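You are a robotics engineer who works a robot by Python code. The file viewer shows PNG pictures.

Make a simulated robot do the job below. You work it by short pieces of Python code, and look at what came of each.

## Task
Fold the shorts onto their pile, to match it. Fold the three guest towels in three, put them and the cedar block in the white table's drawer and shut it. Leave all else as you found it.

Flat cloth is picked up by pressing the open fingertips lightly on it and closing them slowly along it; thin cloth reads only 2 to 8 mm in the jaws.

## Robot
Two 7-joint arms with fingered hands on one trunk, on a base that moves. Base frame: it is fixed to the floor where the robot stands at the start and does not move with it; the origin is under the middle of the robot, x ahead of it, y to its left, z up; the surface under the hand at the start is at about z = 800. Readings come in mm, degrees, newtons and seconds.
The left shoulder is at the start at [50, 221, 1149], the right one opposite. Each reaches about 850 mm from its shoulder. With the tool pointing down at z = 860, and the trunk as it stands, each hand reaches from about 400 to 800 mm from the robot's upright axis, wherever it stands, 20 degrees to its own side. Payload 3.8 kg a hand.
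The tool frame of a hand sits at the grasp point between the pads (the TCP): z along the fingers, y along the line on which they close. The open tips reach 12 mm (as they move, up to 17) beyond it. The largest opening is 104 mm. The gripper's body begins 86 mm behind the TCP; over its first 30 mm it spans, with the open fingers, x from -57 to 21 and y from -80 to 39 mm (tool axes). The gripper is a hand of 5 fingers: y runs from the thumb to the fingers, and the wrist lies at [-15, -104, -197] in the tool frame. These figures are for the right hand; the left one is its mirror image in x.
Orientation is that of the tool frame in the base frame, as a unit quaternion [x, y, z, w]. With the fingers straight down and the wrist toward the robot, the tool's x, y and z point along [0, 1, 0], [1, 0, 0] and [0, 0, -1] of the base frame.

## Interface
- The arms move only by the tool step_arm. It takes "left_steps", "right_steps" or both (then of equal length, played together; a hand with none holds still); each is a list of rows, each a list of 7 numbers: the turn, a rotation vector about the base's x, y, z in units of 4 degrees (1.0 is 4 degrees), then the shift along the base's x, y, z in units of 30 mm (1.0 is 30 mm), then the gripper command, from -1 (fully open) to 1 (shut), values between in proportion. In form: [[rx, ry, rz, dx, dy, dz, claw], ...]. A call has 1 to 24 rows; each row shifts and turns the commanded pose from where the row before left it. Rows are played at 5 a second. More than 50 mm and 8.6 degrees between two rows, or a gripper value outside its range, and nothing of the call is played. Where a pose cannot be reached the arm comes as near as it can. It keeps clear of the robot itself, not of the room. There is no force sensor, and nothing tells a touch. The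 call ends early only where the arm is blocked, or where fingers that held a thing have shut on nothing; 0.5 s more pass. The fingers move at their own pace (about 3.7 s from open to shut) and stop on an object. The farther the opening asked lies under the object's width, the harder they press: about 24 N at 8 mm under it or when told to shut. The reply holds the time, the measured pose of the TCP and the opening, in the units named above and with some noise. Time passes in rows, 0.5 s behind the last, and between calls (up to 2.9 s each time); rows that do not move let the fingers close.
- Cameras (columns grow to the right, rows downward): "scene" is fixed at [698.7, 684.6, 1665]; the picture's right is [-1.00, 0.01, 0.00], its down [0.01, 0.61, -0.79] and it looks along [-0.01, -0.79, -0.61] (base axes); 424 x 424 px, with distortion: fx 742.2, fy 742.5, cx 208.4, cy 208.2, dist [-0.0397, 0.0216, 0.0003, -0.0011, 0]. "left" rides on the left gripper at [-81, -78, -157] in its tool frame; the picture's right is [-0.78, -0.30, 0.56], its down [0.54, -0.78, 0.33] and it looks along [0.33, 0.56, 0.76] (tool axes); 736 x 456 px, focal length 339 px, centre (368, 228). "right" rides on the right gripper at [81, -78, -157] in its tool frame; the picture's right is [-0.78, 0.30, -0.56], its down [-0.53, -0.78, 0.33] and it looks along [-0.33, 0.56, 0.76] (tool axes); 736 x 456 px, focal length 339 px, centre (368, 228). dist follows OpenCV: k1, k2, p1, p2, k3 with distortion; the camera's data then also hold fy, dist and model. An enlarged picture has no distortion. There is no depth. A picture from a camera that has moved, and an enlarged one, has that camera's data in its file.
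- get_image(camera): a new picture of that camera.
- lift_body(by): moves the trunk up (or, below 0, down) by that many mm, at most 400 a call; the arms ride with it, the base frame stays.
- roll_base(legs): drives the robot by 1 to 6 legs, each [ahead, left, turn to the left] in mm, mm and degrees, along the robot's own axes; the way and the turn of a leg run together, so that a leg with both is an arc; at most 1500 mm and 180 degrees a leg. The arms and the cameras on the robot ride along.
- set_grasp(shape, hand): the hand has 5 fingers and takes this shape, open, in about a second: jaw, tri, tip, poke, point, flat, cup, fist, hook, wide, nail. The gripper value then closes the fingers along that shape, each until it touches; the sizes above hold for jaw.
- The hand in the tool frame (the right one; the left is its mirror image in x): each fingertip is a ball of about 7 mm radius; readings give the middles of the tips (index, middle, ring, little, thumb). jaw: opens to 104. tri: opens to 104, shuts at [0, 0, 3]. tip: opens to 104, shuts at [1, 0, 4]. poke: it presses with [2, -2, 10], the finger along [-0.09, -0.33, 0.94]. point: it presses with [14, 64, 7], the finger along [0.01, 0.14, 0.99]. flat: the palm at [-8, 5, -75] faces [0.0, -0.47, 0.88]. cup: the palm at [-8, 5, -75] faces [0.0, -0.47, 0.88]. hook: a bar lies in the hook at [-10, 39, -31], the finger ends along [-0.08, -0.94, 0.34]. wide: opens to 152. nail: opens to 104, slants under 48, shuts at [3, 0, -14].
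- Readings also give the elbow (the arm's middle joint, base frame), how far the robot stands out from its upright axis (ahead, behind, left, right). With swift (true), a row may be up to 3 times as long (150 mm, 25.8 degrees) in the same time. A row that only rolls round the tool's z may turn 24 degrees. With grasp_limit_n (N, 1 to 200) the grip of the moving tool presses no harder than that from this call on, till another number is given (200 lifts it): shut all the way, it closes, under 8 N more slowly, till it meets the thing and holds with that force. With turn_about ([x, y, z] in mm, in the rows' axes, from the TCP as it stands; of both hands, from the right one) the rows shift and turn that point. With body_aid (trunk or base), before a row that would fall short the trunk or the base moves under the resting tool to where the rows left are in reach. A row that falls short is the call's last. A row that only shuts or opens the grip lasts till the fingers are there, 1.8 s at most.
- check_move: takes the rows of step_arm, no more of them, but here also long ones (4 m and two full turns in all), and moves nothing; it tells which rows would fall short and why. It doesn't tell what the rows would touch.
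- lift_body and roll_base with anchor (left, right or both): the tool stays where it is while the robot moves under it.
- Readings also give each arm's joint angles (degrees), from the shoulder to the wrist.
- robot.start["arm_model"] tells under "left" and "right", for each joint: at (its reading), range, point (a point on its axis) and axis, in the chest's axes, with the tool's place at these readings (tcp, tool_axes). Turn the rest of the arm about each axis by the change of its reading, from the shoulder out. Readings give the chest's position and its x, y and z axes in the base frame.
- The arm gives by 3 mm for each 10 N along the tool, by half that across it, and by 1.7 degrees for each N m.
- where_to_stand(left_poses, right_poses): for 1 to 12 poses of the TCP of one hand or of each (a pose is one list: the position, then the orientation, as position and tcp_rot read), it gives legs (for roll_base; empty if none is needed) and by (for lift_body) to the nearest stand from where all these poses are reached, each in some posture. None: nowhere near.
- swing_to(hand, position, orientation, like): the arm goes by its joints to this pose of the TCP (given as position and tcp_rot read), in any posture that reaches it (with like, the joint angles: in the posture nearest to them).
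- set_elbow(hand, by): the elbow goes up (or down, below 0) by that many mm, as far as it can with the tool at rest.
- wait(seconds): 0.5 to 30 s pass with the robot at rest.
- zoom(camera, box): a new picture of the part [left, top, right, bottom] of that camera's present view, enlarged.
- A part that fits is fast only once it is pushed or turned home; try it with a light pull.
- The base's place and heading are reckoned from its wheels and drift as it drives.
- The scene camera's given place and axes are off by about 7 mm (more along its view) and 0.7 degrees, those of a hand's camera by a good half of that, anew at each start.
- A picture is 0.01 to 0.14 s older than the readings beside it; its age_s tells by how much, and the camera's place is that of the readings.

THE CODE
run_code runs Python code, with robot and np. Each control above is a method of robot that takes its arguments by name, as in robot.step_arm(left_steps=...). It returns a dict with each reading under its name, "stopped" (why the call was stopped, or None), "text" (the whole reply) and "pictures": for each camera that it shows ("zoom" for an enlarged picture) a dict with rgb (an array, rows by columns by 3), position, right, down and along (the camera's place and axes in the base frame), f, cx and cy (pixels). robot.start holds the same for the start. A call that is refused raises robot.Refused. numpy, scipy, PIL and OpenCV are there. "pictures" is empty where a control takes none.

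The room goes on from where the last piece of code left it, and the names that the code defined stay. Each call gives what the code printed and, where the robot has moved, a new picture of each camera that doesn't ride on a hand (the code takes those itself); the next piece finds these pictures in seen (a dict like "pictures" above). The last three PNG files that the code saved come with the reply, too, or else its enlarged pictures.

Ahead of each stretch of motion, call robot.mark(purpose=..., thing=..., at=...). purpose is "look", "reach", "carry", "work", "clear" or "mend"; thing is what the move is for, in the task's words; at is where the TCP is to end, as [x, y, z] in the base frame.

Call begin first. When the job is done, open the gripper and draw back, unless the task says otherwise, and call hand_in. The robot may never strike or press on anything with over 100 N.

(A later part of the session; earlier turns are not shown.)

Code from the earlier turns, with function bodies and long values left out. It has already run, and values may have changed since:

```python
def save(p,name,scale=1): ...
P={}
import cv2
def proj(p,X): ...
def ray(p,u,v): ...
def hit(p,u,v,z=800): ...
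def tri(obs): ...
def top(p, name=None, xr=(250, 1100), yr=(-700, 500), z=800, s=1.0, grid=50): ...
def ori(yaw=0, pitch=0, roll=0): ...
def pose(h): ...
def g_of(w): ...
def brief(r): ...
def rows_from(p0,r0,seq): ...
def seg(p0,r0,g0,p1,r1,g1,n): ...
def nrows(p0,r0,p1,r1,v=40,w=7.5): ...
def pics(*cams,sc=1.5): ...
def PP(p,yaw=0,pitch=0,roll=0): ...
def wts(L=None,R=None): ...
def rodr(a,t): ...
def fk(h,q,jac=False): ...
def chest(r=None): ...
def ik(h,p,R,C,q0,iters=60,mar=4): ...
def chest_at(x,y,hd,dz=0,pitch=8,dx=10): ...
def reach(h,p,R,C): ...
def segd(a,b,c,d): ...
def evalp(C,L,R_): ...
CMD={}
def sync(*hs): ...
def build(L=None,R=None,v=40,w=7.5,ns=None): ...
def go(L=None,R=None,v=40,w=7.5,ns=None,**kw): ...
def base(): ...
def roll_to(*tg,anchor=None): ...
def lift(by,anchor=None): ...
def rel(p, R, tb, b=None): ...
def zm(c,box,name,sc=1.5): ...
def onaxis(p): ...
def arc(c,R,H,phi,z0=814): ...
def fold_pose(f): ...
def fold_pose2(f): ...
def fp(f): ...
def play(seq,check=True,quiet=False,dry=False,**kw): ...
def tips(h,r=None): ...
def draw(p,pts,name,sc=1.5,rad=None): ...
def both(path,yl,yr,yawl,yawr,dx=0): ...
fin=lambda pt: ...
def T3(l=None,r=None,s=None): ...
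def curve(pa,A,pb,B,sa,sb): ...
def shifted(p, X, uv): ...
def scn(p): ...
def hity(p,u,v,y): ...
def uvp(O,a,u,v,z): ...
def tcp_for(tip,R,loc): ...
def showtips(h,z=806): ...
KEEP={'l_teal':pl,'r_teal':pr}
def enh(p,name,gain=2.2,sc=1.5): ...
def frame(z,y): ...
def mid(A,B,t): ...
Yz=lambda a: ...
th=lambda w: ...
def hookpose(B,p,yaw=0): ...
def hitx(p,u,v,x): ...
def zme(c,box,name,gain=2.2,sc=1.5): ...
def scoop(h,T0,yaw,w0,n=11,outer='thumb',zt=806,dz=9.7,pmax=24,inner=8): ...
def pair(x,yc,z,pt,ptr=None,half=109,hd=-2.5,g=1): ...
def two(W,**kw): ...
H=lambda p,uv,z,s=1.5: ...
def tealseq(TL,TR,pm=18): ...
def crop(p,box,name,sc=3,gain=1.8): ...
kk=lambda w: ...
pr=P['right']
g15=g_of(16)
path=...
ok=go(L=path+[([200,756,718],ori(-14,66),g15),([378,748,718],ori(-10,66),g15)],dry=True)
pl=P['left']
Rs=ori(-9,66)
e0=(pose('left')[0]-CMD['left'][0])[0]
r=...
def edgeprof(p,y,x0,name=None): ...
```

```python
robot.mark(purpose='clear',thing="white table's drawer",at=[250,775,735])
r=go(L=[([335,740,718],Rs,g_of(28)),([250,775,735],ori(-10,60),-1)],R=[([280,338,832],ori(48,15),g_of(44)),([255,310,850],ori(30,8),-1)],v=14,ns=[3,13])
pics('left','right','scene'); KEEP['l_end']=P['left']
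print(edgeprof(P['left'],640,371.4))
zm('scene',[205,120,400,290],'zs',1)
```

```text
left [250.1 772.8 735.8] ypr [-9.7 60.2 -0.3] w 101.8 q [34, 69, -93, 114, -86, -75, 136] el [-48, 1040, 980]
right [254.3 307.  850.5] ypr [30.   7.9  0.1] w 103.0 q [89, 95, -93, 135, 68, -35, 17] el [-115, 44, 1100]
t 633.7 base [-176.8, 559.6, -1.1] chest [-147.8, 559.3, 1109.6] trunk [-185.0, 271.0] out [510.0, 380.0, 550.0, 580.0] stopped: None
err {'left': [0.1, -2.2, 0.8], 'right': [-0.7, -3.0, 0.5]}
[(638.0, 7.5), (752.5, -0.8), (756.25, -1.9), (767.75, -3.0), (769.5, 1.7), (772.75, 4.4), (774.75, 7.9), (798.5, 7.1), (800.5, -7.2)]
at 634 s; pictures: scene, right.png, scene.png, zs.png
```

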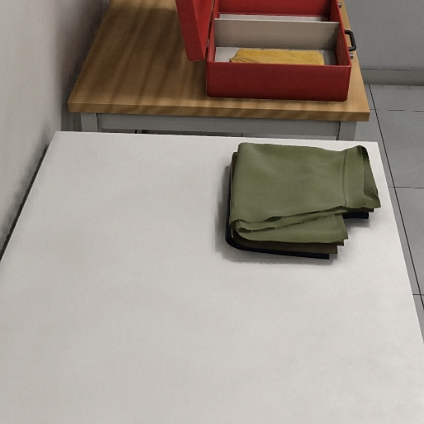

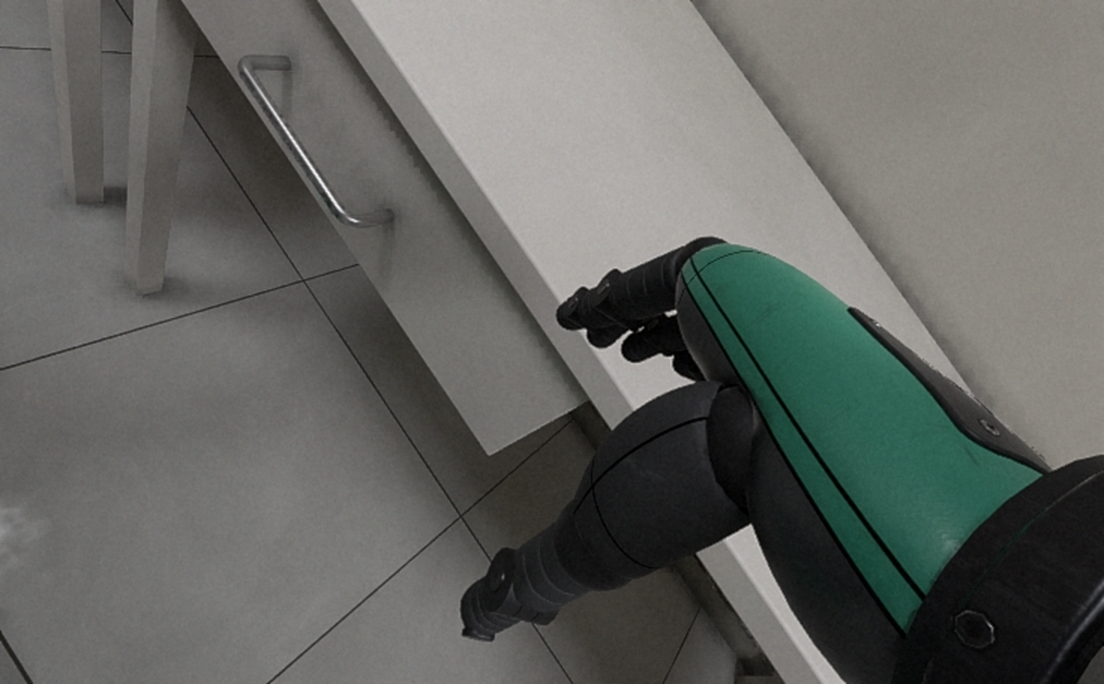

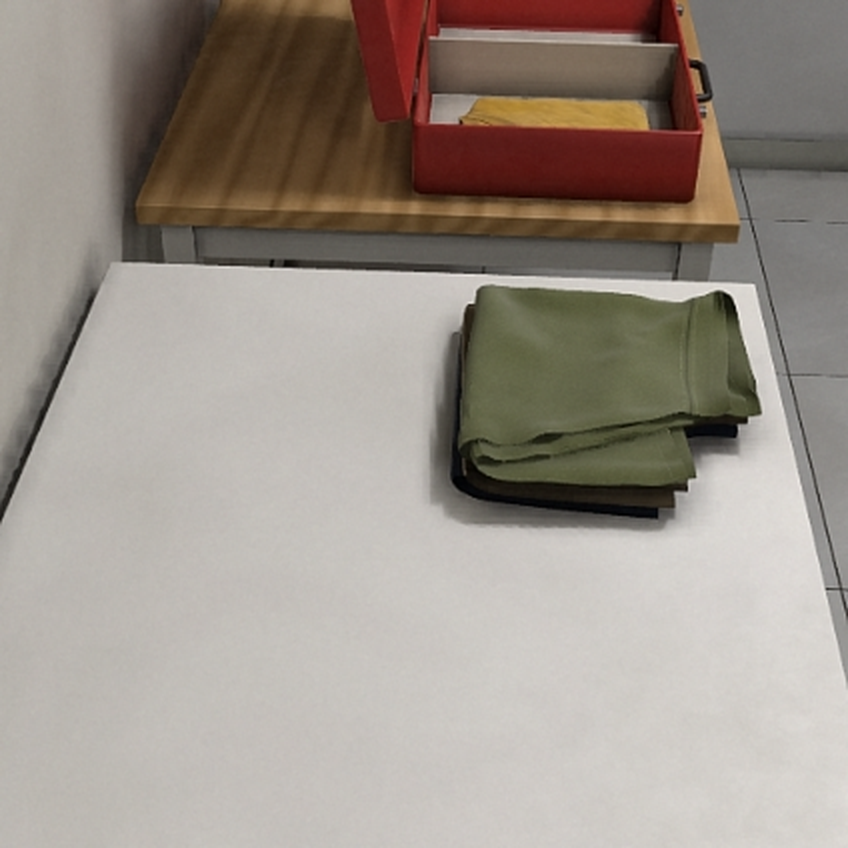

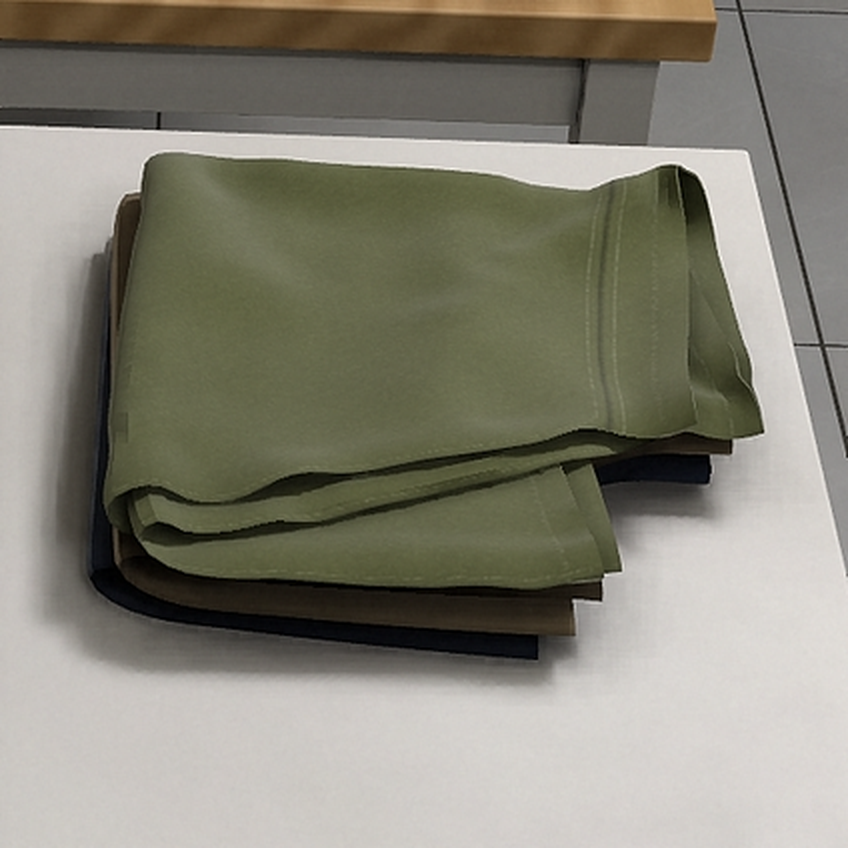

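Request:
hand_in()

```text
Handed in.
```

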